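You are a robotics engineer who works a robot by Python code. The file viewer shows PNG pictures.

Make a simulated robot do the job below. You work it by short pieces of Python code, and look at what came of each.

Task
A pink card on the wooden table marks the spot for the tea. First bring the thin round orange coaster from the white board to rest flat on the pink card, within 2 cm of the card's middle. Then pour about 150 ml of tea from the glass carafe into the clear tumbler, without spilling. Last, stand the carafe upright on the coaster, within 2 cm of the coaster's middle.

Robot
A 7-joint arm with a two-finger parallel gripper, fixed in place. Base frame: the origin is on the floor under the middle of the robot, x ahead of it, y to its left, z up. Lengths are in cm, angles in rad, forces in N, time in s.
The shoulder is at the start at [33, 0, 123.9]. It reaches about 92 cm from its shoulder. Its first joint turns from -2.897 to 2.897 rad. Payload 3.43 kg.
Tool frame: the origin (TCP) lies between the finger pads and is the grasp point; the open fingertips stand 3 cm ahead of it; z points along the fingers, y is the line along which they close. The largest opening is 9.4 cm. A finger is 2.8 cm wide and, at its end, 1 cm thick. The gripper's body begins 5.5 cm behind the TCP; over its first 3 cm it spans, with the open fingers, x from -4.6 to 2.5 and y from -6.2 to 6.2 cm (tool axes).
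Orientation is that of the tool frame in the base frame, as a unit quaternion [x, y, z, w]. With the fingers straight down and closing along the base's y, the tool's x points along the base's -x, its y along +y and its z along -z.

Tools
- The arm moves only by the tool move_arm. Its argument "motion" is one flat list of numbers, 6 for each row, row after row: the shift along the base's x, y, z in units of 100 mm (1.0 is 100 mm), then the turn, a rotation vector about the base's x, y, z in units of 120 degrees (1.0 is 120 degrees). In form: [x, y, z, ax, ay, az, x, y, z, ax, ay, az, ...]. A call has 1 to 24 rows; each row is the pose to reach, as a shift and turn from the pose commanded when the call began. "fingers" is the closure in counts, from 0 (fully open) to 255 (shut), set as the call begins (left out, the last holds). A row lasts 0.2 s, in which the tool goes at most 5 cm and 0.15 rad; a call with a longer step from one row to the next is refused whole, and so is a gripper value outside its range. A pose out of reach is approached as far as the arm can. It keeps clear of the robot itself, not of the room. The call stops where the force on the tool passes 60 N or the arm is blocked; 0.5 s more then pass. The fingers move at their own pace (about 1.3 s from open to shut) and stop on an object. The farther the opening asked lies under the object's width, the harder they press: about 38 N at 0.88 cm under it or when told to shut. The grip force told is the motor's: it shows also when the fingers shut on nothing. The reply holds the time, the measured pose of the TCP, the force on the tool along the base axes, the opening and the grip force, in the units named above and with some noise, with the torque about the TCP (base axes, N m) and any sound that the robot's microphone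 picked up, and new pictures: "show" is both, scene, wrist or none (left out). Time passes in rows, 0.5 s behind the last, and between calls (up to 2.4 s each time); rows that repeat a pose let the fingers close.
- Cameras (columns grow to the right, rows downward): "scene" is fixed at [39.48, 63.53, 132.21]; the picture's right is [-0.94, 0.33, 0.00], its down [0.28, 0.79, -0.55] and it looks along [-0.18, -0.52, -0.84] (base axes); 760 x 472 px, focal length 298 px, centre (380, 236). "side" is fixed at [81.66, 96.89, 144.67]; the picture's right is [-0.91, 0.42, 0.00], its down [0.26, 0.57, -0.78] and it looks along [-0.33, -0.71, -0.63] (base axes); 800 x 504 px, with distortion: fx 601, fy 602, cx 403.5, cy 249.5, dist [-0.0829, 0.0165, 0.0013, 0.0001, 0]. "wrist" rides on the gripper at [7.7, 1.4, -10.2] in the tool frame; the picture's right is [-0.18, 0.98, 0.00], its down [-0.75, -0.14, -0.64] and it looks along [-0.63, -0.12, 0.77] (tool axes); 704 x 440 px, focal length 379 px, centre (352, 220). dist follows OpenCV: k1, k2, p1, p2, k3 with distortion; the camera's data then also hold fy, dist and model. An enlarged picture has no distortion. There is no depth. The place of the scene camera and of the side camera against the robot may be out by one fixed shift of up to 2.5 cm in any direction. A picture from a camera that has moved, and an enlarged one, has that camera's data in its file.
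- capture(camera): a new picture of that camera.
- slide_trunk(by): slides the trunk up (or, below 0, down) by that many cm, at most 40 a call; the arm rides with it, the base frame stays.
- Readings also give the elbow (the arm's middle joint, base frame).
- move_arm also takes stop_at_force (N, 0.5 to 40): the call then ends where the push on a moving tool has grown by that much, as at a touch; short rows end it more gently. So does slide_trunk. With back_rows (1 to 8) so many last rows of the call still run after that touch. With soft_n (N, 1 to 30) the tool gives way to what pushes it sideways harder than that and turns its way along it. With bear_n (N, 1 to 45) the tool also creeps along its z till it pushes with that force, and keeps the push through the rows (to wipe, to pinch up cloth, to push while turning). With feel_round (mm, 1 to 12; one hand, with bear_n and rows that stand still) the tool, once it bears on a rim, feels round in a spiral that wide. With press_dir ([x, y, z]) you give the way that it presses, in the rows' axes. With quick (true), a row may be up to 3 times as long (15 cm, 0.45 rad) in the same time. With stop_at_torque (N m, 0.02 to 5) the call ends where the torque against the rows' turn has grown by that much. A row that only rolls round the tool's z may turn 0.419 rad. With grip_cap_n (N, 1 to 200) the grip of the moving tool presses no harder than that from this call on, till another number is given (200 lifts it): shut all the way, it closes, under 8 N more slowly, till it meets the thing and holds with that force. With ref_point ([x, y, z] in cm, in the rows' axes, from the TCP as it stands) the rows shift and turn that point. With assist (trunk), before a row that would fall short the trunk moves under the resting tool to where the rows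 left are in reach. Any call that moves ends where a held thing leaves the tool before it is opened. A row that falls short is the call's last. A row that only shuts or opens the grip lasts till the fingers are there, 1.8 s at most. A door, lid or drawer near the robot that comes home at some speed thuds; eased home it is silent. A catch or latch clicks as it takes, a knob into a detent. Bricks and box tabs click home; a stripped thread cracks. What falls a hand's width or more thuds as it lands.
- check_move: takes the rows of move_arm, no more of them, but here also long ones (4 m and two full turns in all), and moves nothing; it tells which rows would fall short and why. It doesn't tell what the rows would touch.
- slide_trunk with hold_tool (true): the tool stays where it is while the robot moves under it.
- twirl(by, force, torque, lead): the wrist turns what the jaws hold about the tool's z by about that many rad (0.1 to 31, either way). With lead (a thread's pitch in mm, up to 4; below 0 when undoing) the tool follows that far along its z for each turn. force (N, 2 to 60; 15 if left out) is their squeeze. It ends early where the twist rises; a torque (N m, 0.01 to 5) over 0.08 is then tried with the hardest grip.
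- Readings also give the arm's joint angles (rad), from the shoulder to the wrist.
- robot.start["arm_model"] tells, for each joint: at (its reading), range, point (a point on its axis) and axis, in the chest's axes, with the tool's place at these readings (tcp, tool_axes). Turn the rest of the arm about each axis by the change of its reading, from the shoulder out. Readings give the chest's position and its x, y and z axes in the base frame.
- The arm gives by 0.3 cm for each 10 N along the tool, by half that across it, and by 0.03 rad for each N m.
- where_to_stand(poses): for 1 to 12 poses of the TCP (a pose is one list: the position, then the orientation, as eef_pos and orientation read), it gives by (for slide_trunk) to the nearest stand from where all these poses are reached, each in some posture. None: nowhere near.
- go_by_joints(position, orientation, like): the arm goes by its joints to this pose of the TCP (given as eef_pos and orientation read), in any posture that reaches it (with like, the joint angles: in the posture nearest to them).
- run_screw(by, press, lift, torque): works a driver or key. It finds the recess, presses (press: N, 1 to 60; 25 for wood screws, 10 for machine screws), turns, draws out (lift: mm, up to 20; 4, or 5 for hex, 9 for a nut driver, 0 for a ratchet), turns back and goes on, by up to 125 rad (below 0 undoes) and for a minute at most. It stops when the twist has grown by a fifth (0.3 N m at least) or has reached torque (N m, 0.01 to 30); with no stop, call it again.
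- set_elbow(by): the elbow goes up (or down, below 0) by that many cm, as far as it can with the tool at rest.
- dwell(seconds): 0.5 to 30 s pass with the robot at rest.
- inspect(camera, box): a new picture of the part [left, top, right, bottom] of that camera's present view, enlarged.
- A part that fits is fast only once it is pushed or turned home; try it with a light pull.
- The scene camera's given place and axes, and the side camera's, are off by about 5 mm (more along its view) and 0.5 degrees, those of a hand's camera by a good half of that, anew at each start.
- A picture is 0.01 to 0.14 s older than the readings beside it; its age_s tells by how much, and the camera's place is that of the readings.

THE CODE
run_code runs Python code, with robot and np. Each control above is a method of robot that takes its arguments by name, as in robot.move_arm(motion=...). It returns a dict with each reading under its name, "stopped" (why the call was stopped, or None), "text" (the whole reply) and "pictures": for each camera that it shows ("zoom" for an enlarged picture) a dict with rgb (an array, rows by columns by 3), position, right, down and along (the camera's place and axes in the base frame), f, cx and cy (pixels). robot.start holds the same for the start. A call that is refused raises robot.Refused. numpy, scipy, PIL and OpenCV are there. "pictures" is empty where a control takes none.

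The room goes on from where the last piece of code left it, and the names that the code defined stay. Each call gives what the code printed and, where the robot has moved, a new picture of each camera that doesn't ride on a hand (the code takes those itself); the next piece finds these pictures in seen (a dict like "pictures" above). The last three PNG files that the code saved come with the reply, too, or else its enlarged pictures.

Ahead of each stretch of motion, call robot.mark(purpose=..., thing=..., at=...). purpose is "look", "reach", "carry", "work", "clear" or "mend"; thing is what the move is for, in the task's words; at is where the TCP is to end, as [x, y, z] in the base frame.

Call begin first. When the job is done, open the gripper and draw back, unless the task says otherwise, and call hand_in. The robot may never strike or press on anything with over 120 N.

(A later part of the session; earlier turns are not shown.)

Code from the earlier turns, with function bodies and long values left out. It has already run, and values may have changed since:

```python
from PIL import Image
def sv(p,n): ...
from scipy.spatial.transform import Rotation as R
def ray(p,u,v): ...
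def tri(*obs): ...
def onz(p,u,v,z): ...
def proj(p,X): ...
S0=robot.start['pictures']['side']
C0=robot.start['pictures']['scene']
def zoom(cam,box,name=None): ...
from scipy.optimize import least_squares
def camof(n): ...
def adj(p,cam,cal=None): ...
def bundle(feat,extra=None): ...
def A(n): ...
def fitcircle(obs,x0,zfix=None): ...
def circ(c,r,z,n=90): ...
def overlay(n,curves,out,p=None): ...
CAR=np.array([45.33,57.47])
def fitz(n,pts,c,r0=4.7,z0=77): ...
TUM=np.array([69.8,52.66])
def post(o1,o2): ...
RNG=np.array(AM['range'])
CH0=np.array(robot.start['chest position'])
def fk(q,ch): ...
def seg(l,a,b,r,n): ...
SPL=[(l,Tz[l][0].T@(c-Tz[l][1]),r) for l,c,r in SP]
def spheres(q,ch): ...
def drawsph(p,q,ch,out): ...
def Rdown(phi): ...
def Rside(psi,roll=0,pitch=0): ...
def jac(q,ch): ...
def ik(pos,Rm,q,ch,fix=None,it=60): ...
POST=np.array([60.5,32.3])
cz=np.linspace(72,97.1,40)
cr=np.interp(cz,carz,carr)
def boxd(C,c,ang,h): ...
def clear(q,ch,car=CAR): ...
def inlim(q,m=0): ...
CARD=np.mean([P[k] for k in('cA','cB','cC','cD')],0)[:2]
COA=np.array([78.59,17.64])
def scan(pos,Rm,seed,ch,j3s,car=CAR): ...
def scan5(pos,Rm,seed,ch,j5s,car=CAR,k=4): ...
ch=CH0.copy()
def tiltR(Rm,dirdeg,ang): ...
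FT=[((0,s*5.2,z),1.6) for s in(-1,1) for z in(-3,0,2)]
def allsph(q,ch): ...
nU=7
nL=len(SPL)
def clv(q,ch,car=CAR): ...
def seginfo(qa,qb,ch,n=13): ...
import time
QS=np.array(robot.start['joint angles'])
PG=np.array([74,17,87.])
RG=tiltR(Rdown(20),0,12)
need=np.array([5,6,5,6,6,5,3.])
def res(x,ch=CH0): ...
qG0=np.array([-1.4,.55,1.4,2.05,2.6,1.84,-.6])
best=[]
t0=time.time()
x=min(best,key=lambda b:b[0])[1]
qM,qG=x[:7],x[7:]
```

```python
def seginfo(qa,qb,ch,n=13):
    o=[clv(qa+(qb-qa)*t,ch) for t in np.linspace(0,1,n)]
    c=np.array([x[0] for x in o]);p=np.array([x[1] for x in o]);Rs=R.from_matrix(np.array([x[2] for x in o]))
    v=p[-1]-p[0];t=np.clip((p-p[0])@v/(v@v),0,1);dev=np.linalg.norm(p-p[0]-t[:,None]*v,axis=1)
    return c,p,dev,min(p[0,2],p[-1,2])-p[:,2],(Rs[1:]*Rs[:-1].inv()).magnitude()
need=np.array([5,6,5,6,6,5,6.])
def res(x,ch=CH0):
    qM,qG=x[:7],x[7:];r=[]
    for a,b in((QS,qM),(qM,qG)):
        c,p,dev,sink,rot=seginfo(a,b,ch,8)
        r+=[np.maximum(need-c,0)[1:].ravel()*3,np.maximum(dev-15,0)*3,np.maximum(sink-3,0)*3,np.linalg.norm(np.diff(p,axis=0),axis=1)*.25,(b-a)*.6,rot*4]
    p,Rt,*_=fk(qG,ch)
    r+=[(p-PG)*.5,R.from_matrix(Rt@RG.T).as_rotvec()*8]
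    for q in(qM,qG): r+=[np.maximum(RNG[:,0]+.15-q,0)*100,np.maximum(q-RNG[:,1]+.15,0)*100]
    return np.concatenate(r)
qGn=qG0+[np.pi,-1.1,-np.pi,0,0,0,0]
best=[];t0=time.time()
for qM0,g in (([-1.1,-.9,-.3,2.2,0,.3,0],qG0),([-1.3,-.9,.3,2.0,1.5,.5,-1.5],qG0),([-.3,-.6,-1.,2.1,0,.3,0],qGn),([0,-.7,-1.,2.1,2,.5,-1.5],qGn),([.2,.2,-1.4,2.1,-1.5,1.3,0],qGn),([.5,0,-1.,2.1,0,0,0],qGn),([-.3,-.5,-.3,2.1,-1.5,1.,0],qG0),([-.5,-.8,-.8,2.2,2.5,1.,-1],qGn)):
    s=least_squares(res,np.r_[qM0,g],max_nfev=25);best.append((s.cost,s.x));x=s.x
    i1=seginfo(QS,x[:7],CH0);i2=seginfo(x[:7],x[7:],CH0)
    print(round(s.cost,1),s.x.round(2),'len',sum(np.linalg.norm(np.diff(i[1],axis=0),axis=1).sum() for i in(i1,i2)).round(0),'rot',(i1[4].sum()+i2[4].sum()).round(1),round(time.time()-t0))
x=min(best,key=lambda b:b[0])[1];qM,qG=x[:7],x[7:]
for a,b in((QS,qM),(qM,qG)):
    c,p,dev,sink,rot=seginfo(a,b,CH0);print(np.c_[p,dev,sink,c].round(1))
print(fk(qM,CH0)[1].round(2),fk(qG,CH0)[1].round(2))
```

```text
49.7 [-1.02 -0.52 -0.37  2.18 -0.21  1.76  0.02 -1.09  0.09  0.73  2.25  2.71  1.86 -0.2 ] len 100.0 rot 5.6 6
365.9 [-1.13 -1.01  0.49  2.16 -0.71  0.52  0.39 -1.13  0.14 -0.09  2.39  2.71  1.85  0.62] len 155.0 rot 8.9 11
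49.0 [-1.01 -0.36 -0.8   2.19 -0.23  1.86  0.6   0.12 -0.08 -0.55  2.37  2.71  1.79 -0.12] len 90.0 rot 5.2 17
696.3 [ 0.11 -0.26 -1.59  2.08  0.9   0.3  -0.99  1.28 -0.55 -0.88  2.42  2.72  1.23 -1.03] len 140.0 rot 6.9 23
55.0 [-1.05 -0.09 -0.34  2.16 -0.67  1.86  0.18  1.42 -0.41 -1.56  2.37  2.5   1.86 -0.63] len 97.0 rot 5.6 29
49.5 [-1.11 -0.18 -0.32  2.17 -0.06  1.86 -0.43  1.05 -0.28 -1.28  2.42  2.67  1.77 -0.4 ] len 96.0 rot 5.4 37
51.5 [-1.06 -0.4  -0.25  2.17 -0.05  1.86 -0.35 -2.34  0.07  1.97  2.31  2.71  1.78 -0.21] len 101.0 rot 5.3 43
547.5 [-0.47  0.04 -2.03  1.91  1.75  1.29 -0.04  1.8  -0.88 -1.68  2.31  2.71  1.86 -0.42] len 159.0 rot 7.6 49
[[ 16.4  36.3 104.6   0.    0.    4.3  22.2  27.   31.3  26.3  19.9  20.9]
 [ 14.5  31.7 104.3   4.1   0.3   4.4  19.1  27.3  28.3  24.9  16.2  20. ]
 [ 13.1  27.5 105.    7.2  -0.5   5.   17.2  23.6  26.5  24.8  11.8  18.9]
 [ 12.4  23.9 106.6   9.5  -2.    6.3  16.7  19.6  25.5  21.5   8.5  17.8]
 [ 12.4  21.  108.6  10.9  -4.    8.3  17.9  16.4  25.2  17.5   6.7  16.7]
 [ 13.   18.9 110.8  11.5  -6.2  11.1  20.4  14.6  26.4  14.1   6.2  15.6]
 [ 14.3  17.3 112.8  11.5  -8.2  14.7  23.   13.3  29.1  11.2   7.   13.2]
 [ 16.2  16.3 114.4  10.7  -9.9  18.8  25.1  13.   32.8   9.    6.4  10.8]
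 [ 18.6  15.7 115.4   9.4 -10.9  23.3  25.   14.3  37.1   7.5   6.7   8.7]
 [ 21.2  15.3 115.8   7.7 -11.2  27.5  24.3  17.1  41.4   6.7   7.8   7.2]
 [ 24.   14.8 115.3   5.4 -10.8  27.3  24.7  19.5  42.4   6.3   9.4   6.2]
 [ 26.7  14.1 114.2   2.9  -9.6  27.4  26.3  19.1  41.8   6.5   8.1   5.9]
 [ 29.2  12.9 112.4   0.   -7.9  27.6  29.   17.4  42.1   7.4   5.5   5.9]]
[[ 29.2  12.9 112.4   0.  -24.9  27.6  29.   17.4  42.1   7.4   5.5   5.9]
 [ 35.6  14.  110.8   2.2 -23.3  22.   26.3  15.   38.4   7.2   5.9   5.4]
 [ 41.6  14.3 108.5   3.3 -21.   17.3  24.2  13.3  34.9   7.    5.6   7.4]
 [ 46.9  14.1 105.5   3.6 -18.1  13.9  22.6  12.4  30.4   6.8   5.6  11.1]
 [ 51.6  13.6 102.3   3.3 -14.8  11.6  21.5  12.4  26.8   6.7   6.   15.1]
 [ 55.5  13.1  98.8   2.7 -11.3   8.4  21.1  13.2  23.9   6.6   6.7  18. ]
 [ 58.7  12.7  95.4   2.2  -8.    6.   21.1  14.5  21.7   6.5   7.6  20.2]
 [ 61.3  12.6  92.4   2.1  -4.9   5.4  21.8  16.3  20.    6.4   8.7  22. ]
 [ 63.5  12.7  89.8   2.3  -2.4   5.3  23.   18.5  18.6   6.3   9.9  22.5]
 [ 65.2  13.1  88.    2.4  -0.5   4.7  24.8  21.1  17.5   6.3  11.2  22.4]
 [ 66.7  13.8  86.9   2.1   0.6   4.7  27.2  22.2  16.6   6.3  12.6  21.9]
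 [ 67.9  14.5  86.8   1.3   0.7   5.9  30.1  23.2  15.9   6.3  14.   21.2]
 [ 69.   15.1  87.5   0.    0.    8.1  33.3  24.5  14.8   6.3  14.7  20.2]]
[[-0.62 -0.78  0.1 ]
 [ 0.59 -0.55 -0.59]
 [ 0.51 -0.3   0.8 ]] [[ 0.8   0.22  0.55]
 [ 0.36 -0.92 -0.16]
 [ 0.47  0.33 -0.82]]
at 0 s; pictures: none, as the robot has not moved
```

```python
from scipy.interpolate import CubicSpline
from scipy.spatial.transform import RotationSpline
from scipy.optimize import lsq_linear
def path(keys,step=3.5,rstep=.11,ease=True,n=None):
    ps=np.array([k[0] for k in keys],float);Rs=R.from_matrix(np.array([k[1] for k in keys]))
    L=np.maximum(np.linalg.norm(np.diff(ps,axis=0),axis=1)/step,(Rs[1:]*Rs[:-1].inv()).magnitude()/rstep);s=np.r_[0,np.cumsum(L)]
    cs=CubicSpline(s,ps,bc_type='natural');rs=RotationSpline(s,Rs)
    n=n or int(np.ceil(s[-1]*(1.2 if ease else 1)))+(1 if ease else 0)
    t=np.arange(1,n+1)/n
    if ease:
        v=np.minimum(1,np.minimum(np.arange(n)+.7,n-np.arange(n)-.3)/min(3,n/2));t=np.cumsum(v)/v.sum()
    return [(cs(u*s[-1]),rs(u*s[-1]).as_matrix()) for u in t]
def simik(poses,q,ch,k=0.,mid=None,car=CAR,show=True):
    q=np.array(q,float);out=[]
    mid=RNG.mean(1) if mid is None else mid
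    for pos,Rm in poses:
        for it in range(12):
            p,Rt,J=jac(q,ch);e=np.r_[(pos-p)/100,R.from_matrix(Rm@Rt.T).as_rotvec()]
            bias=k*(mid-q) if it==0 else np.zeros(7)
            s=lsq_linear(np.r_[J,.01*np.eye(7)],np.r_[e,.01*bias],bounds=(np.minimum(RNG[:,0]+.02-q,-1e-9),np.maximum(RNG[:,1]-.02-q,1e-9)));q=q+s.x
            if it and np.linalg.norm(e)<1e-4: break
        c,p,_=clv(q,ch,car);out.append(np.r_[pos,q,np.linalg.norm(e)*100,c])
    out=np.array(out)
    if show: print(out.round(2))
    return q,out
chU=CH0+[0,0,7]
keys=[([*COA,84.7],Rdown(20)),([63,16.5,85],Rdown(5)),([50.5,22,85],Rdown(-18)),([46.5,33.5,85],Rdown(-35)),([52,45,84.5],Rdown(-38)),([*CARD,83],Rdown(-38))]
ps=path(keys);print(len(ps))
for q0 in ([-1.1,.52,1.2,1.68,2.64,1.85,-.54],[2.04,-.52,-1.94,1.68,2.64,1.85,-.54]):
    q0=ik(np.array([*COA,84.7]),Rdown(20),q0,chU);print(q0.round(2))
    q,o=simik(ps,q0,chU,show=False);print(o[::2].round(2))
```

```text
22
[-1.1   0.52  1.2   1.68  2.64  1.85 -0.54]
[[77.87 17.52 84.72 -1.13  0.5   1.21  1.71  2.65  1.86 -0.53  0.   10.91 30.51 22.03 10.83  6.42 17.15 25.57]
 [73.37 16.83 84.82 -1.29  0.38  1.3   1.85  2.75  1.93 -0.4   0.   12.35 32.96 20.83 11.72  6.52 16.26 24.53]
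 [67.19 16.32 84.95 -1.73  0.3   1.66  2.04  2.81  1.99 -0.25  0.01  9.18 35.14 20.95 14.38  6.65 15.04 23.1 ]
 [60.92 16.8  85.02 -2.18  0.39  2.09  2.2   2.78  1.97 -0.13  0.    7.2  32.12 21.71 17.58  6.72 12.54 22.46]
 [54.89 18.77 85.03 -2.37  0.59  2.26  2.32  2.67  1.88  0.01  0.    6.55 28.55 17.49 19.83  6.73  7.66 21.23]
 [49.95 22.62 84.99 -2.45  0.77  2.27  2.35  2.57  1.75  0.24  0.    6.78 24.06 12.43 20.73  6.69  4.86 21.11]
 [46.97 28.3  84.96 -2.45  0.89  2.17  2.28  2.45  1.65  0.5   0.    7.58 18.44  7.46 20.59  6.66  5.05 22.3 ]
 [46.67 34.51 85.02 -2.37  0.95  2.04  2.14  2.33  1.58  0.71  0.    5.01 12.69  5.25 19.51  6.72  7.19 23.88]
 [49.05 40.23 85.04 -2.21  0.97  1.89  1.95  2.24  1.54  0.81  0.    2.24  8.3   4.08 16.56  6.74 10.1  24.92]
 [52.35 45.59 84.37 -2.03  0.99  1.78  1.72  2.18  1.48  0.89  0.    3.6   5.47  4.9  12.68  6.07 12.62 26.11]
 [54.46 49.44 83.21 -1.9   1.01  1.71  1.51  2.13  1.42  0.97  0.    5.61  3.74  7.85 10.93  4.91 13.8  27.05]]
[ 2.04 -0.52 -1.94  1.68  2.64  1.85 -0.54]
[[77.87 17.52 84.72  2.01 -0.5  -1.93  1.71  2.65  1.86 -0.53  0.   10.9  30.49 22.03 10.83  6.42 17.15 25.57]
 [73.37 16.83 84.82  1.85 -0.38 -1.84  1.85  2.75  1.93 -0.4   0.   12.35 32.95 20.82 11.72  6.52 16.27 24.53]
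 [67.19 16.32 84.95  1.41 -0.3  -1.48  2.04  2.81  1.99 -0.25  0.01  9.18 35.14 20.95 14.38  6.65 15.04 23.1 ]
 [60.92 16.8  85.02  0.96 -0.39 -1.05  2.2   2.78  1.97 -0.13  0.    7.2  32.12 21.7  17.58  6.72 12.54 22.46]
 [54.89 18.77 85.03  0.77 -0.59 -0.88  2.32  2.67  1.88  0.01  0.    6.55 28.55 17.49 19.83  6.73  7.67 21.23]
 [49.95 22.62 84.99  0.69 -0.77 -0.87  2.35  2.57  1.75  0.24  0.    6.78 24.06 12.43 20.73  6.69  4.86 21.11]
 [46.97 28.3  84.96  0.69 -0.89 -0.97  2.28  2.45  1.65  0.5   0.    7.58 18.44  7.46 20.59  6.66  5.06 22.29]
 [46.67 34.51 85.02  0.77 -0.95 -1.11  2.14  2.33  1.58  0.71  0.    5.01 12.69  5.25 19.51  6.72  7.19 23.88]
 [49.05 40.23 85.04  0.93 -0.97 -1.25  1.95  2.24  1.54  0.81  0.    2.24  8.3   4.08 16.56  6.74 10.1  24.92]
 [52.35 45.59 84.37  1.11 -0.99 -1.37  1.72  2.18  1.48  0.89  0.    3.6   5.47  4.9  12.68  6.07 12.62 26.11]
 [54.46 49.44 83.21  1.24 -1.01 -1.43  1.51  2.13  1.42  0.97  0.    5.61  3.74  7.85 10.93  4.91 13.8  27.05]]
at 0 s; pictures: none, as the robot has not moved
```

```python
need=np.array([6.5,6,5,6,6,6,5.5])
PG=np.array([76,17.3,85.5]);RG=tiltR(Rdown(20),10,11)
def res(x,ch=CH0):
    qM,qG=x[:7],x[7:];r=[]
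    for k,(a,b) in enumerate(((QS,qM),(qM,qG))):
        c,p,dev,sink,rot=seginfo(a,b,ch,10)
        if k==0: c[:3,0]+=2.3
        r+=[np.maximum(need-c,0)[1:].ravel()*3,np.maximum(dev-14.5,0)*3,np.maximum(sink-3,0)*3,np.linalg.norm(np.diff(p,axis=0),axis=1)*.25,(b-a)*.6,rot*4]
    p,Rt,*_=fk(qG,ch)
    r+=[(p-PG)*1.5,R.from_matrix(Rt@RG.T).as_rotvec()*20]
    for q in(qM,qG): r+=[np.maximum(RNG[:,0]+.13-q,0)*100,np.maximum(q-RNG[:,1]+.13,0)*100]
    return np.concatenate(r)
best=[];t0=time.time()
for qM0,g in (([-1.08,-.59,-.32,2.3,.05,1.86,.74],qG0),([-1.0,-.6,-.3,2.2,.5,1.8,-.4],qG0),([-1.1,-.18,-.32,2.17,-.06,1.86,-.43],qGn),([-.5,-.5,-.8,2.2,.3,1.8,0],qGn),([-1.2,-.9,.2,2.3,.3,1.8,-.2],qG0)):
    s=least_squares(res,np.r_[qM0,g],max_nfev=30);best.append((s.cost,s.x));x=s.x
    i1=seginfo(QS,x[:7],CH0,25);i2=seginfo(x[:7],x[7:],CH0,25)
    print(round(s.cost,1),s.x.round(2),'len',sum(np.linalg.norm(np.diff(i[1],axis=0),axis=1).sum() for i in(i1,i2)).round(0),'rot',(i1[4].sum()+i2[4].sum()).round(1),i1[0].min(0).round(1),i2[0].min(0).round(1),i1[2].max().round(1),i2[2].max().round(1),i2[1][-1].round(1))
```

```text
39.3 [-0.93 -0.36 -0.18  2.23  0.17  1.88  0.29 -1.38  0.51  1.39  2.06  2.63  1.88 -0.61] len 110.0 rot 5.6 [ 4.  16.8 13.2 24.3  6.3  7.8  5.4] [ 6.4 27.8 14.5 11.1  6.   7.8  5.9] 14.4 14.2 [75.9 17.2 85.6]
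39.3 [-0.94 -0.38 -0.19  2.21  0.18  1.88 -0.22 -1.38  0.53  1.4   2.06  2.62  1.88 -0.62] len 110.0 rot 5.7 [ 4.  16.8 13.1 24.4  6.3  7.5  5.4] [ 6.4 28.  14.4 11.1  5.9  7.5  6.7] 14.5 14.3 [75.9 17.2 85.7]
70.4 [-0.84 -0.31  0.03  2.44 -0.22  1.28  0.15  1.89 -0.25 -2.08  2.15  2.74  1.88 -0.35] len 118.0 rot 5.9 [ 3.6 17.5 15.2 23.8  6.3  8.9  5.3] [ 5.9 32.2 17.4 13.1  5.5  6.3  4.9] 14.7 14.8 [75.2 15.1 86.6]
70.4 [-0.84 -0.31  0.03  2.44 -0.22  1.28  0.15  1.89 -0.25 -2.08  2.15  2.74  1.88 -0.35] len 118.0 rot 5.9 [ 3.6 17.5 15.2 23.8  6.3  8.9  5.3] [ 5.9 32.2 17.4 13.1  5.5  6.3  4.9] 14.7 14.8 [75.2 15.1 86.6]
39.1 [-0.94 -0.39 -0.21  2.22  0.13  1.88 -0.07 -1.38  0.53  1.4   2.06  2.61  1.88 -0.63] len 109.0 rot 5.7 [ 4.  16.8 13.1 24.4  6.3  7.3  5.3] [ 6.3 27.9 14.5 11.1  6.   7.3  5.9] 14.1 14.6 [75.9 17.2 85.7]
at 0 s; pictures: none, as the robot has not moved
```

```python
x=best[4][1];qM,qG=x[:7].copy(),x[7:].copy();qM[0]=-.97;qM[6]=-.2
for a,b in((QS,qM),(qM,qG)):
    i=seginfo(a,b,CH0,25);print(i[0].min(0).round(1),i[2].max().round(1),i[3].max().round(1))
ST={}
def upd(r):
    ST.update({k:v for k,v in r.items() if k not in('pictures','text')})
    q=np.array(r['joint angles']);c=clv(q,np.array(r['chest position']),ST.get('car',CAR))[0]
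    print('t',r['time_s'],'stop',r['stopped'],'pos',r['eef_pos'],'quat',r['orientation'],'F',r['contact_force'],'T',r['wrist_torque'],'open',r['opening'],r['finger_force'],'\n  q',r['joint angles'],'elb',r['elbow'],'chest',r['chest position'][2],'clear',c.round(1))
    return r
def gbj(q,ch):
    p,Rt,*_=fk(q,ch)
    return upd(robot.go_by_joints(position=p.round(2).tolist(),orientation=R.from_matrix(Rt).as_quat().round(5).tolist(),like=q.round(4).tolist()))
robot.mark(purpose='reach',thing='orange coaster',at=[78.6,17.6,77.7])
try:
    r=gbj(qM,CH0);print(r['text'])
except robot.Refused as e: print('refused',e)
```

```text
[ 4.1 16.8 13.  24.6  6.3  7.6  5.2] 14.3 0.0
[ 5.8 27.5 14.5 11.1  6.   7.6  6.1] 14.2 0.1
refused it found no way there; nothing moved
at 0 s; pictures: scene, side
```

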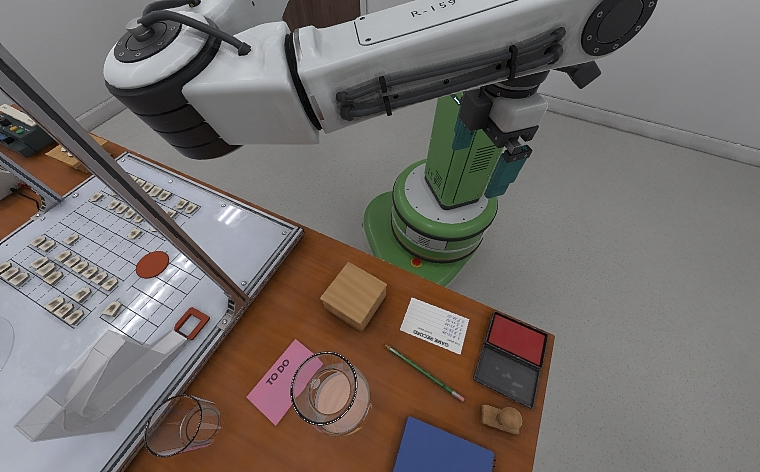

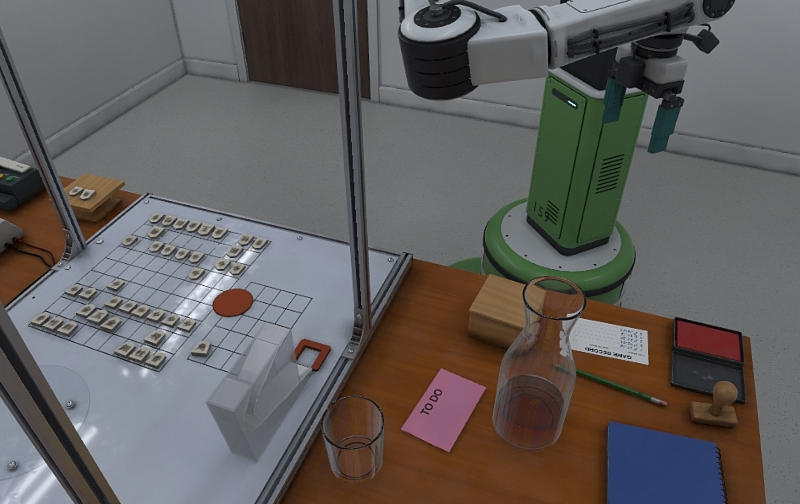

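```python
CMD=[np.array(robot.start['eef_pos']),R.from_quat(robot.start['orientation']).as_matrix()]
def rows(poses,cmd=None):
    p0,R0=cmd or CMD
    return [float(round(v,5)) for p,Rm in poses for v in np.r_[(np.array(p)-p0)/10,R.from_matrix(Rm@R0.T).as_rotvec()/np.radians(120)]]
def pose7(p,Rm): return np.round(p,2).tolist()+R.from_matrix(Rm).as_quat().round(5).tolist()
pM,RM,ptsM,*_=fk(qM,CH0);pG,RG_,*_=fk(qG,CH0);print(pM,RM.round(2),ptsM.round(0))
print(robot.check_move(motion=rows([(pM,RM)]))['text'])
print(robot.where_to_stand(poses=[pose7(pM,RM)])['text'])
print(robot.check_move(motion=rows([(pG,RG_)]))['text'])
js=[fk(QS+(qM-QS)*t,CH0)[:2] for t in np.linspace(0,1,13)[1:]]
print(robot.check_move(motion=rows(js))['text'])
```

```text
[ 44.81216235   7.37086264 108.71934727] [[ 0.58 -0.81 -0.04]
 [ 0.65  0.5  -0.57]
 [ 0.48  0.3   0.82]] [[ 33.  -0. 134.]
 [ 33.  -0. 124.]
 [ 31.  -4. 114.]
 [ 26.  -9.  88.]
 [ 31.   2.  87.]
 [ 46.  19.  92.]
 [ 45.  15.  98.]]
would fall short: row 1 (row 1: joint 3, 6 at its end (1 is at the shoulder); short by 6.2 cm and 0.419 rad; another posture of the arm reaches the last pose; with assist the robot looks for a place from which the rows are in reach)
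by: 0.0
every row is in reach
every row is in reach
at 0 s; pictures: scene, side
```

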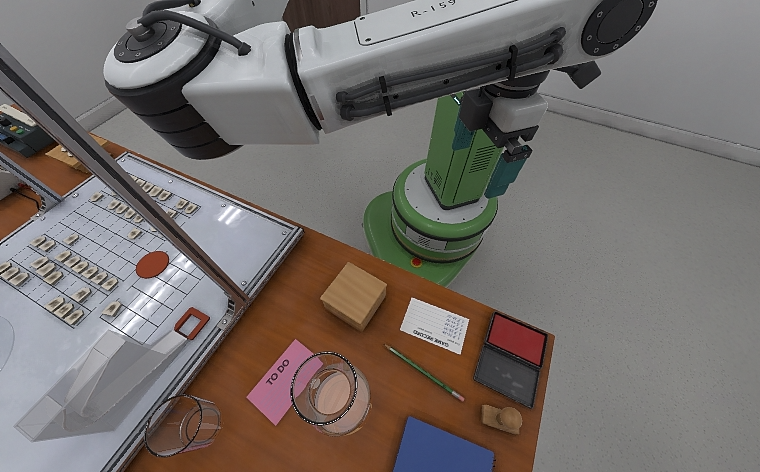

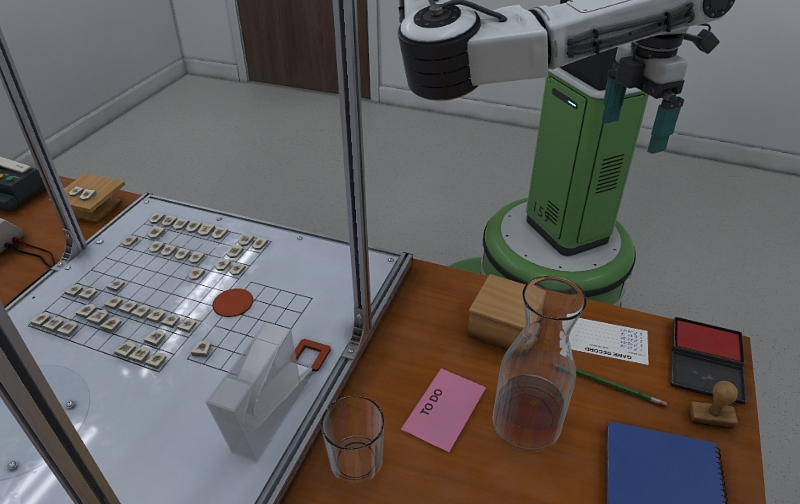

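```python
def simik(poses,q,ch,k=0.,mid=None,car=CAR,show=True,wt=None,lw=1.):
    q=np.array(q,float);out=[];wt=np.ones(7) if wt is None else np.array(wt,float)
    mid=RNG.mean(1) if mid is None else mid
    for pos,Rm in poses:
        for it in range(12):
            p,Rt,J=jac(q,ch);e=np.r_[(pos-p)/100,R.from_matrix(Rm@Rt.T).as_rotvec()]
            bias=k*(mid-q) if it==0 else np.zeros(7);W=np.array([1,1,1,lw,lw,lw])
            s=lsq_linear(np.r_[J*W[:,None],.01*np.diag(wt)],np.r_[e*W,.01*wt*bias],bounds=(np.minimum(RNG[:,0]+.0-q,-1e-9),np.maximum(RNG[:,1]-.0-q,1e-9)));q=q+s.x
            if it and np.linalg.norm(e)<1e-4: break
        c,p,_=clv(q,ch,car);out.append(np.r_[pos,q,np.linalg.norm(e)*100,c])
    out=np.array(out)
    if show: print(out.round(2))
    return q,out
js=[fk(QS+(qM-QS)*t,CH0)[:2] for t in np.linspace(0,1,21)[1:]]+[fk(qM+(qG-qM)*t,CH0)[:2] for t in np.linspace(0,1,25)[1:]]
q,o=simik(js,QS,CH0,show=False);print(o[::2].round(2))
for kw in (dict(k=.05),dict(k=.05,mid=QS),dict(k=.2,mid=QS),dict(wt=[2,2,1.5,1.5,1,1,1])):
    q,o=simik(js,QS,CH0,show=False,**kw);print(kw,q.round(2),'err',o[:,10].max().round(2),o[:,11:].min(0).round(1),o[:8,11].round(1))
print(robot.check_move(motion=rows(js[1::2]))['text'])
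```

```text
[[ 15.04  33.51 105.32  -1.03   1.34  -1.37   1.97  -1.56   1.76  -0.18   0.     3.95  20.91  28.06  29.75  26.38  18.24  20.52]
 [ 13.52  28.8  108.03  -1.     1.21  -1.3    2.    -1.35   1.71  -0.2    0.     3.24  18.73  26.95  27.    28.15  13.31  19.63]
 [ 13.79  25.32 111.58  -0.95   1.07  -1.24   2.03  -1.15   1.67  -0.24   0.     2.91  17.42  23.42  24.9   24.97  10.93  18.45]
 [ 15.83  23.03 115.06  -0.88   0.92  -1.2    2.06  -0.96   1.66  -0.3    0.     3.9   17.55  20.47  23.23  20.53  11.21  14.53]
 [ 19.41  21.61 117.7   -0.79   0.76  -1.18   2.09  -0.78   1.67  -0.36   0.     6.95  18.51  18.49  23.16  16.11  13.81  10.49]
 [ 24.11  20.55 118.97  -0.68   0.57  -1.17   2.11  -0.61   1.71  -0.39   0.    11.41  18.85  15.84  26.15  11.99  14.95   7.28]
 [ 29.38  19.32 118.65  -0.54   0.36  -1.18   2.13  -0.46   1.78  -0.37   0.    15.23  17.77  14.61  30.04   8.57  17.42   5.43]
 [ 34.66  17.38 116.83  -0.36   0.09  -1.17   2.15  -0.31   1.84  -0.26   0.01  12.01  18.04  14.94  29.53   6.62  16.01   5.39]
 [ 39.43  14.34 113.91  -0.22  -0.2   -1.05   2.18  -0.16   1.86  -0.04   0.01  10.51  19.96  15.26  26.36   6.46   7.35   6.7 ]
 [ 43.3   10.02 110.45  -0.17  -0.41  -0.84   2.2    0.     1.82   0.13   0.    11.93  23.92  15.1   26.46   7.88   0.82   5.88]
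 [ 47.59   6.69 108.15  -0.12  -0.44  -0.73   2.2    0.18   1.75   0.14   0.    11.89  26.38  15.78  26.08   7.96   0.38   7.41]
 [ 52.83   5.16 106.89  -0.04  -0.35  -0.75   2.19   0.38   1.71   0.04   0.     9.24  26.45  16.97  22.95   7.21   4.14  11.04]
 [ 57.6    3.56 105.33   0.03  -0.25  -0.78   2.18   0.59   1.71  -0.09   0.     7.16  27.28  17.97  20.3    6.58   7.9   15.4 ]
 [ 61.81   2.12 103.39   0.09  -0.15  -0.8    2.17   0.81   1.74  -0.22   0.     6.02  28.69  19.55  18.12   6.29  11.59  19.88]
 [ 65.45   1.06 101.05   0.12  -0.06  -0.81   2.16   1.04   1.82  -0.33   0.     5.76  30.52  21.    16.51   6.35  14.87  20.55]
 [ 68.51   0.61  98.35   0.15   0.03  -0.8    2.15   1.28   1.92  -0.41   0.     6.19  32.65  22.63  15.62   6.58  15.58  20.72]
 [ 70.99   0.95  95.45  -0.01   0.1   -0.59   2.13   1.53   2.    -0.44   0.     7.02  34.21  24.07  15.46   6.89  16.11  20.67]
 [ 72.92   2.2   92.54  -0.54   0.14   0.05   2.12   1.75   2.    -0.45   0.     8.06  35.37  22.47  15.91   7.37  16.26  21.37]
 [ 74.34   4.38  89.86  -0.8    0.19   0.4    2.1    1.97   2.    -0.45   0.     9.16  36.59  20.82  16.8    7.66  16.39  21.96]
 [ 75.28   7.39  87.68  -0.93   0.24   0.63   2.08   2.2    2.    -0.45   0.    10.27  36.98  19.53  17.56   6.58  16.5   22.44]
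 [ 75.8   11.06  86.22  -1.01   0.29   0.78   2.06   2.45   2.    -0.44   0.    11.34  35.63  18.68  15.49   5.96  16.59  22.79]
 [ 75.95  15.1   85.64  -1.03   0.31   0.87   2.03   2.71   2.    -0.39   0.    12.37  35.    18.38  12.88   6.46  16.66  23.04]]
{'k': 0.05} [-1.01  0.31  0.88  2.01  2.86  1.99 -0.35] err 0.01 [ 1.7 17.7 15.  11.1  6.  -1.4  5.2] [3.8 3.3 2.7 2.1 1.7 1.7 2.3 3.6]
{'k': 0.05, 'mid': array([-1.035,  1.407, -1.408,  1.955, -1.663,  1.78 , -0.175])} [-1.01  0.31  0.88  2.01  2.86  1.99 -0.35] err 0.01 [ 2.9 17.3 14.6 11.1  6.  -0.7  5.2] [3.9 3.6 3.2 3.  2.9 3.2 3.9 5.1]
{'k': 0.2, 'mid': array([-1.035,  1.407, -1.408,  1.955, -1.663,  1.78 , -0.175])} [-1.01  0.31  0.87  2.01  2.86  1.99 -0.35] err 0.01 [ 2.9 17.3 14.7 11.1  6.   1.1  5.2] [3.9 3.6 3.2 3.  2.9 3.1 3.9 5.1]
{'wt': [2, 2, 1.5, 1.5, 1, 1, 1]} [ 1.84 -0.44 -1.87  2.05  2.7   1.92 -0.54] err 2.52 [ 0.3 17.9 14.1 11.1  6.  10.7  5.2] [3.7 3.  2.2 1.3 0.6 0.3 0.6 1.6]
would fall short: row 17, 18, 19, 20, 21, 22 (row 17: joint 4, 7 at its end (1 is at the shoulder); short by 1.1 cm and 2.129 rad; another posture of the arm reaches the last pose; with assist the robot looks for a place from which the rows are in reach)
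at 0 s; pictures: scene, side
```

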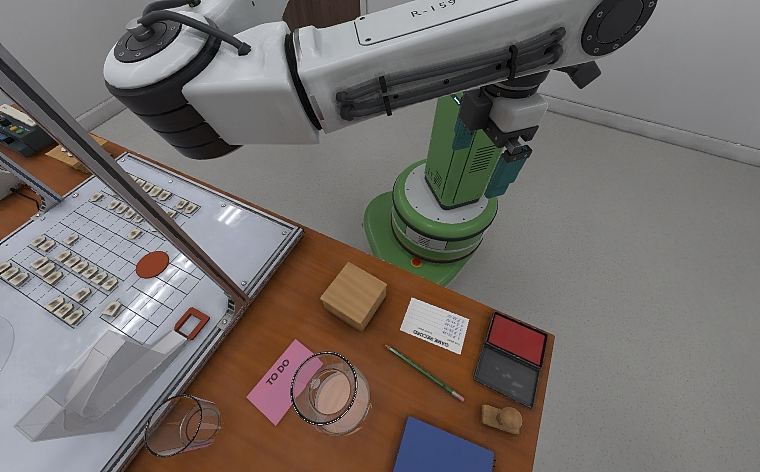

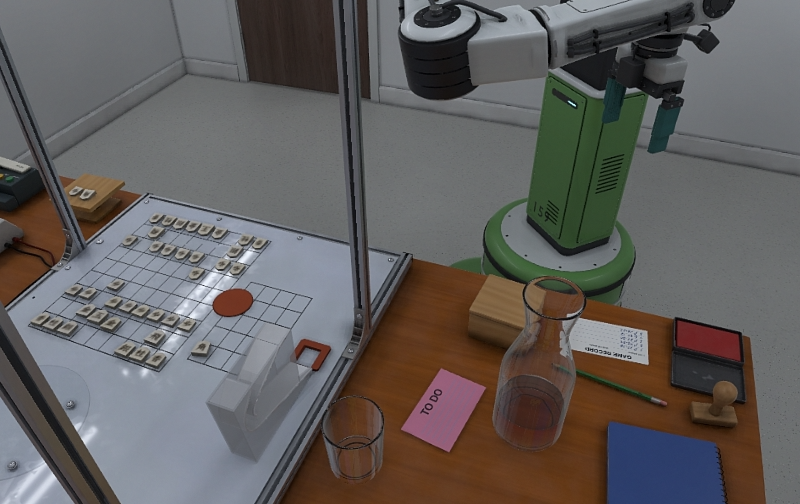

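```python
sq=lambda h,z:np.concatenate([np.linspace([a*h,b*h,z],[c*h,d*h,z],40) for a,b,c,d in((1,1,1,-1),(1,-1,-1,-1),(-1,-1,-1,1),(-1,1,1,1))])
overlay('S0',[sq(8,z) for z in(30,50,70,90,100)]+[np.linspace([0,0,0],[0,0,130],200)],'o1.png')
need=np.array([6,6,5,6,6,10,9])
PG=np.array([74,17,86]);RG=tiltR(Rdown(20),10,15)
def res(x,ch=CH0):
    qM,qG=x[:7],x[7:];r=[]
    for k,(a,b) in enumerate(((QS,qM),(qM,qG))):
        c,p,dev,sink,rot=seginfo(a,b,ch,10)
        if k==0: c[:3,0]+=1.7
        r+=[np.maximum(need-c,0)[1:].ravel()*3,np.maximum(dev-15,0)*3,np.maximum(sink-3,0)*3,np.linalg.norm(np.diff(p,axis=0),axis=1)*.25,(b-a)*.6,rot*4]
    p,Rt,*_=fk(qG,ch)
    r+=[(p-PG)*.7,R.from_matrix(Rt@RG.T).as_rotvec()*10]
    for q in(qM,qG): r+=[np.maximum(RNG[:,0]+.25-q,0)*100,np.maximum(q-RNG[:,1]+.25,0)*100]
    return np.concatenate(r)
best2=[]
for qM0,g in ((qM,qG),([-1.0,-.6,-.3,2.2,.8,1.6,-.4],qG0),([-1.1,0,-.6,2.17,-.6,1.6,-.43],qG0),([-1.3,-.3,.4,2.2,1.3,1.6,-.4],qG0)):
    s=least_squares(res,np.r_[qM0,g],max_nfev=30);best2.append((s.cost,s.x));x=s.x
    i1=seginfo(QS,x[:7],CH0,25);i2=seginfo(x[:7],x[7:],CH0,25)
    print(round(s.cost,1),x.round(2),'len',sum(np.linalg.norm(np.diff(i[1],axis=0),axis=1).sum() for i in(i1,i2)).round(0),'rot',(i1[4].sum()+i2[4].sum()).round(1),i1[0].min(0).round(1),i2[0].min(0).round(1),i1[2].max().round(1),i2[2].max().round(1),i1[1][-1].round(1),i2[1][-1].round(1))
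```

```text
42.0 [-1.   -0.29 -0.05  2.12  0.03  1.76  0.14 -1.65  0.33  1.45  2.19  2.61  1.76 -0.4 ] len 109.0 rot 5.5 [ 4.1 14.8 12.8 21.7  5.7  9.9  8.7] [ 5.8 26.6 14.8 12.   5.7  9.9  8.9] 15.2 15.1 [ 47.6  11.3 110.4] [73.8 16.5 86.2]
42.0 [-1.   -0.29 -0.05  2.12  0.03  1.76  0.14 -1.65  0.33  1.45  2.19  2.61  1.76 -0.4 ] len 109.0 rot 5.5 [ 4.1 14.8 12.8 21.7  5.7  9.9  8.7] [ 5.8 26.6 14.8 12.   5.7  9.9  8.9] 15.2 15.1 [ 47.6  11.3 110.4] [73.8 16.5 86.2]
42.0 [-1.   -0.29 -0.05  2.12  0.03  1.76  0.14 -1.65  0.33  1.45  2.19  2.61  1.76 -0.4 ] len 109.0 rot 5.5 [ 4.1 14.8 12.8 21.7  5.7  9.9  8.7] [ 5.8 26.6 14.8 12.   5.7  9.9  8.9] 15.2 15.1 [ 47.6  11.3 110.4] [73.8 16.5 86.2]
42.0 [-1.   -0.29 -0.05  2.12  0.03  1.76  0.14 -1.65  0.33  1.45  2.19  2.61  1.76 -0.4 ] len 109.0 rot 5.5 [ 4.1 14.8 12.8 21.7  5.7  9.9  8.7] [ 5.8 26.6 14.8 12.   5.7  9.9  8.9] 15.2 15.1 [ 47.6  11.3 110.4] [73.8 16.5 86.2]
at 0 s; pictures: o1.png
```

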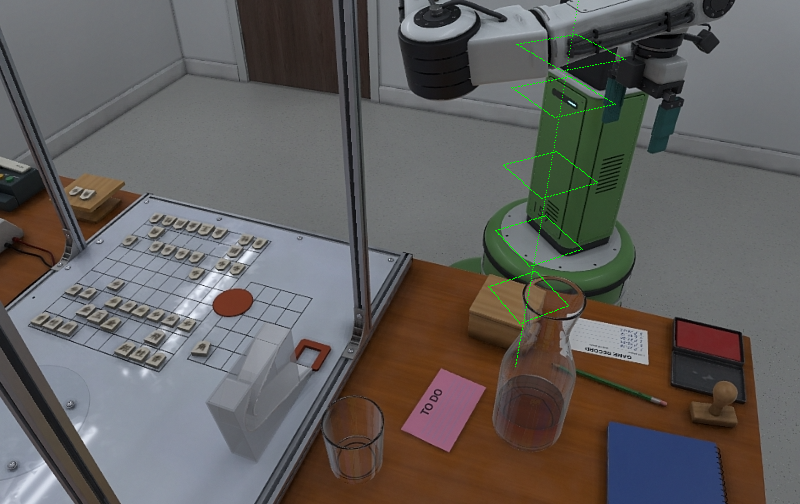

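```python
x=best2[0][1];qM,qG=x[:7].copy(),x[7:].copy()
robot.mark(purpose='reach',thing='orange coaster',at=[78.6,17.6,77.7])
try:
    r=gbj(qM,CH0);print(r['text'])
except robot.Refused as e: print('refused',e)
```

```text
refused it found no way there; nothing moved
at 0 s; pictures: scene, side
```

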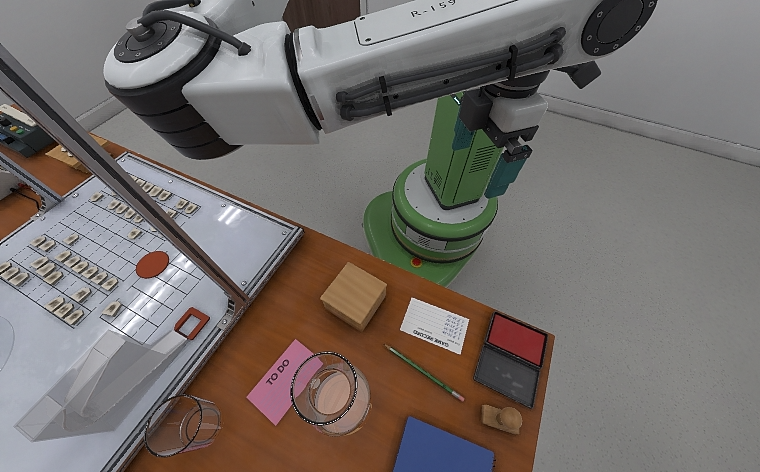

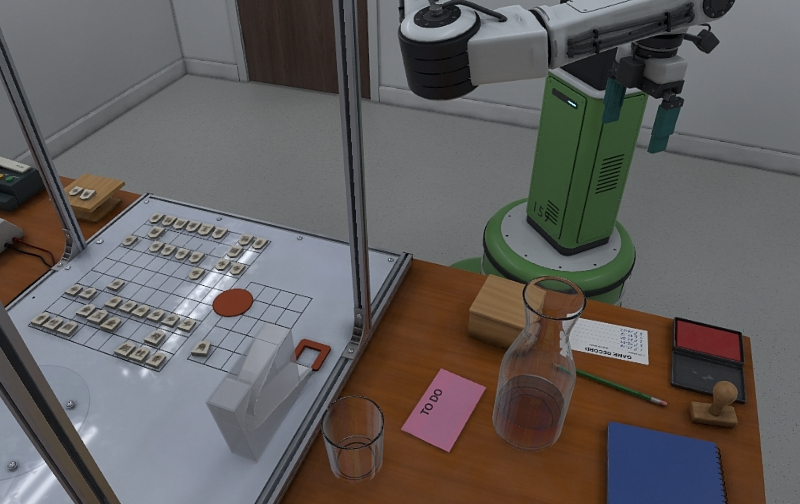

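```python
robot.mark(purpose='reach',thing='orange coaster',at=[78.6,17.6,77.7])
for t in (.75,.5):
    qt=QS+(qM-QS)*t;i=seginfo(QS,qt,CH0,15);print(t,qt.round(2),i[1][-1].round(1),i[0].min(0).round(1),i[2].max().round(1))
    try:
        r=gbj(qt,CH0);print(r['text']);break
    except robot.Refused as e: print('refused',e)
```

```text
0.75 [-1.01  0.14 -0.39  2.08 -0.39  1.76  0.06] [ 35.4  21.3 118.7] [ 4.1 14.9 12.8 24.6  7.2 11.7  8.8] 11.7
refused it found no way there; nothing moved
0.5 [-1.02  0.56 -0.73  2.04 -0.81  1.77 -0.02] [ 21.3  24.3 120.1] [ 4.1 16.6 14.4 24.6 12.8 11.6 12.1] 6.4
t 1.7 stop the arm was blocked (forearm on something outside); the commanded pose is now the measured one pos [19.0, 27.38, 106.54] quat [-0.117, 0.963, -0.222, -0.097] F [-0.7, -0.8, -0.3] T [-0.03, 0.01, -0.02] open 9.4 0.1 
  q [-0.869, 1.452, -1.545, 2.028, -1.176, 1.618, -0.459] elb [54.1, 30.82, 119.26] chest 123.73 clear [-0.6 22.9 28.  29.5 26.4 16.3 18.7]
time_s: 1.7
eef_pos: [19.0, 27.38, 106.54]
orientation: [-0.117, 0.963, -0.222, -0.097]
contact_force: [-0.7, -0.8, -0.3]
wrist_torque: [-0.03, 0.01, -0.02]
opening: 9.4
finger_force: 0.1
joint angles: [-0.869, 1.452, -1.545, 2.028, -1.176, 1.618, -0.459]
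elbow: [54.1, 30.82, 119.26]
the forearm leant on something, up to 31 N
trunk travel left (down, up): [-43.2, 17.8]
chest position: [32.99, 0.07, 123.73]
chest axes: [[1.0, 0.0, 0.0003], [0.0, 1.0, -0.0001], [-0.0003, 0.0001, 1.0]]
stops so far: 1
stopped: the arm was blocked (forearm on something outside); the commanded pose is now the measured one
at 2 s; pictures: scene, side
```

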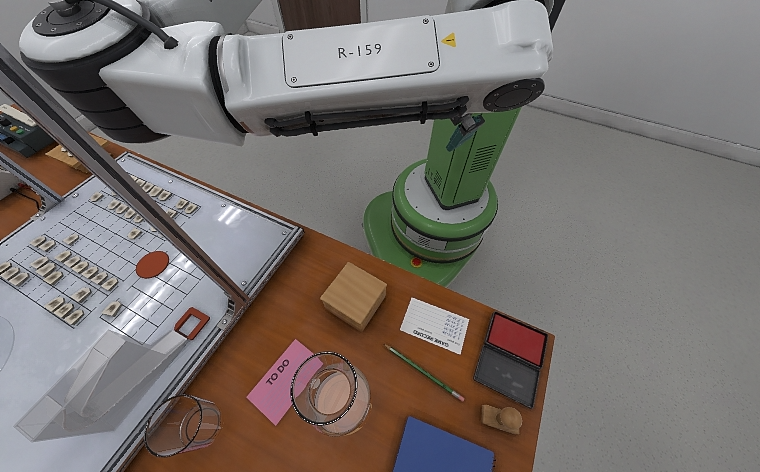

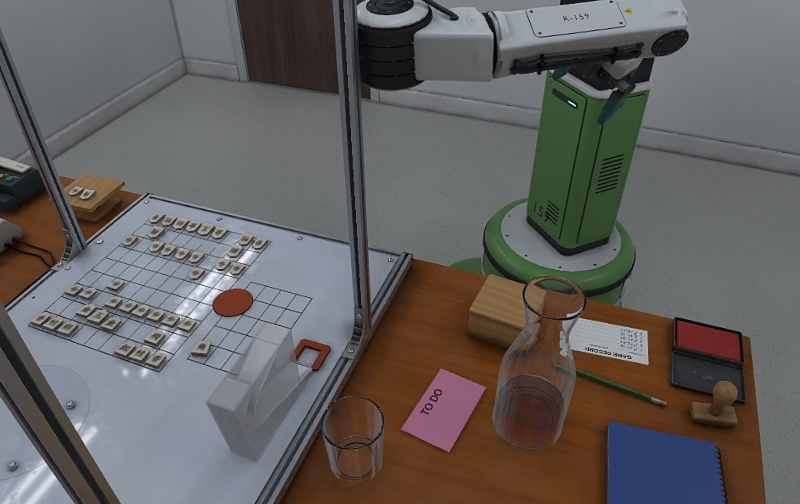

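```python
q1=np.array(ST['joint angles']);ch=np.array(ST['chest position']);pt,Rt_,*_=fk(qt,CH0)
for s in np.arange(1,6.1,.25):
    q=QS+(q1-QS)*s;p,Rm,pts,*_=fk(q,CH0);print(s,q.round(2),p.round(1),np.linalg.norm(p-pt).round(1),R.from_matrix(Rm@Rt_.T).magnitude().round(2),pts[3].round(0))
for cam,p0 in(('side',S0),('scene',C0)):
    a=np.asarray(seen[cam]['rgb']).astype(float);b=np.asarray(p0['rgb']).astype(float)
    d=np.abs(a-b).mean(2);Image.fromarray(np.clip(d*5,0,255).astype('uint8')).save('d_'+cam+'.png')
zoom('side',[300,0,520,140],'s_hit')
```

```text
Traceback (most recent call last):
  File "code27", line 4, in <module>
    q=QS+(q1-QS)*s;p,Rm,pts,*_=fk(q,CH0);print(s,q.round(2),p.round(1),np.linalg.norm(p-pt).round(1),R.from_matrix(Rm@Rt_.T).magnitude().round(2),pts[3].round(0))
                                                                                                     ^^^^^^^^^^^^^^^^^^^^^^^^^^^^^^^^^^^^^^^^^
AttributeError: 'float' object has no attribute 'round'
at 2 s; pictures: none, as the robot has not moved
```

```python
for s in np.arange(1,6.1,.25):
    q=QS+(q1-QS)*s;p,Rm,pts,*_=fk(q,CH0);print(s,q.round(2),p.round(1),np.linalg.norm(p-pt).round(1),round(R.from_matrix(Rm@Rt_.T).magnitude(),2),pts[3].round(0))
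for cam,p0 in(('side',S0),('scene',C0)):
    a=np.asarray(seen[cam]['rgb']).astype(float);b=np.asarray(p0['rgb']).astype(float)
    d=np.abs(a-b).mean(2);Image.fromarray(np.clip(d*5,0,255).astype('uint8')).save('d_'+cam+'.png')
zoom('side',[300,0,520,140],'s_hit');
```

```text
1.0 [-0.87  1.45 -1.54  2.03 -1.18  1.62 -0.46] [ 19.2  27.4 106.7] 13.9 1.13 [ 54.  30. 120.]
1.25 [-0.83  1.46 -1.58  2.05 -1.05  1.58 -0.53] [ 19.7  25.6 108. ] 12.4 1.01 [ 55.  30. 120.]
1.5 [-0.79  1.47 -1.61  2.06 -0.93  1.54 -0.6 ] [ 20.   24.  109.4] 10.8 0.89 [ 57.  29. 120.]
1.75 [-0.74  1.49 -1.65  2.08 -0.81  1.5  -0.67] [ 20.3  22.8 111. ] 9.3 0.77 [ 58.  28. 121.]
2.0 [-0.7   1.5  -1.68  2.1  -0.69  1.46 -0.74] [ 20.5  21.9 112.8] 7.7 0.65 [ 59.  27. 121.]
2.25 [-0.66  1.51 -1.72  2.12 -0.57  1.42 -0.81] [ 20.6  21.5 114.6] 6.2 0.52 [ 60.  26. 121.]
2.5 [-0.62  1.52 -1.75  2.14 -0.45  1.38 -0.88] [ 20.7  21.4 116.5] 4.7 0.38 [ 61.  24. 121.]
2.75 [-0.58  1.53 -1.78  2.16 -0.32  1.33 -0.96] [ 20.9  21.8 118.2] 3.1 0.25 [ 62.  23. 122.]
3.0 [-0.54  1.54 -1.82  2.17 -0.2   1.29 -1.03] [ 21.1  22.6 119.9] 1.7 0.12 [ 63.  22. 122.]
3.25 [-0.5   1.55 -1.85  2.19 -0.08  1.25 -1.1 ] [ 21.4  23.8 121.3] 1.3 0.04 [ 64.  21. 122.]
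3.5 [-0.45  1.56 -1.89  2.21  0.04  1.21 -1.17] [ 21.8  25.3 122.5] 2.7 0.17 [ 65.  19. 123.]
3.75 [-0.41  1.58 -1.92  2.23  0.16  1.17 -1.24] [ 22.5  27.1 123.4] 4.5 0.31 [ 66.  18. 123.]
4.0 [-0.37  1.59 -1.96  2.25  0.29  1.13 -1.31] [ 23.4  29.1 123.9] 6.5 0.45 [ 66.  17. 123.]
4.25 [-0.33  1.6  -1.99  2.27  0.41  1.09 -1.38] [ 24.5  31.2 124. ] 8.6 0.59 [ 67.  15. 123.]
4.5 [-0.29  1.61 -2.02  2.28  0.53  1.05 -1.45] [ 25.9  33.4 123.6] 10.9 0.74 [ 68.  14. 124.]
4.75 [-0.25  1.62 -2.06  2.3   0.65  1.01 -1.52] [ 27.6  35.5 122.9] 13.2 0.88 [ 68.  12. 124.]
5.0 [-0.21  1.63 -2.09  2.32  0.77  0.97 -1.6 ] [ 29.5  37.4 121.7] 15.6 1.02 [ 69.  11. 124.]
5.25 [-0.16  1.64 -2.13  2.34  0.89  0.93 -1.67] [ 31.7  39.  120. ] 18.1 1.16 [ 69.   9. 125.]
5.5 [-0.12  1.65 -2.16  2.36  1.02  0.89 -1.74] [ 34.   40.3 118. ] 20.6 1.3 [ 70.   8. 125.]
5.75 [-0.08  1.67 -2.2   2.37  1.14  0.85 -1.81] [ 36.5  41.1 115.7] 23.1 1.44 [ 70.   6. 125.]
6.0 [-0.04  1.68 -2.23  2.39  1.26  0.81 -1.88] [ 39.   41.4 113.1] 25.7 1.58 [ 70.   4. 126.]
at 2 s; pictures: d_side.png, d_scene.png, s_hit.png
```

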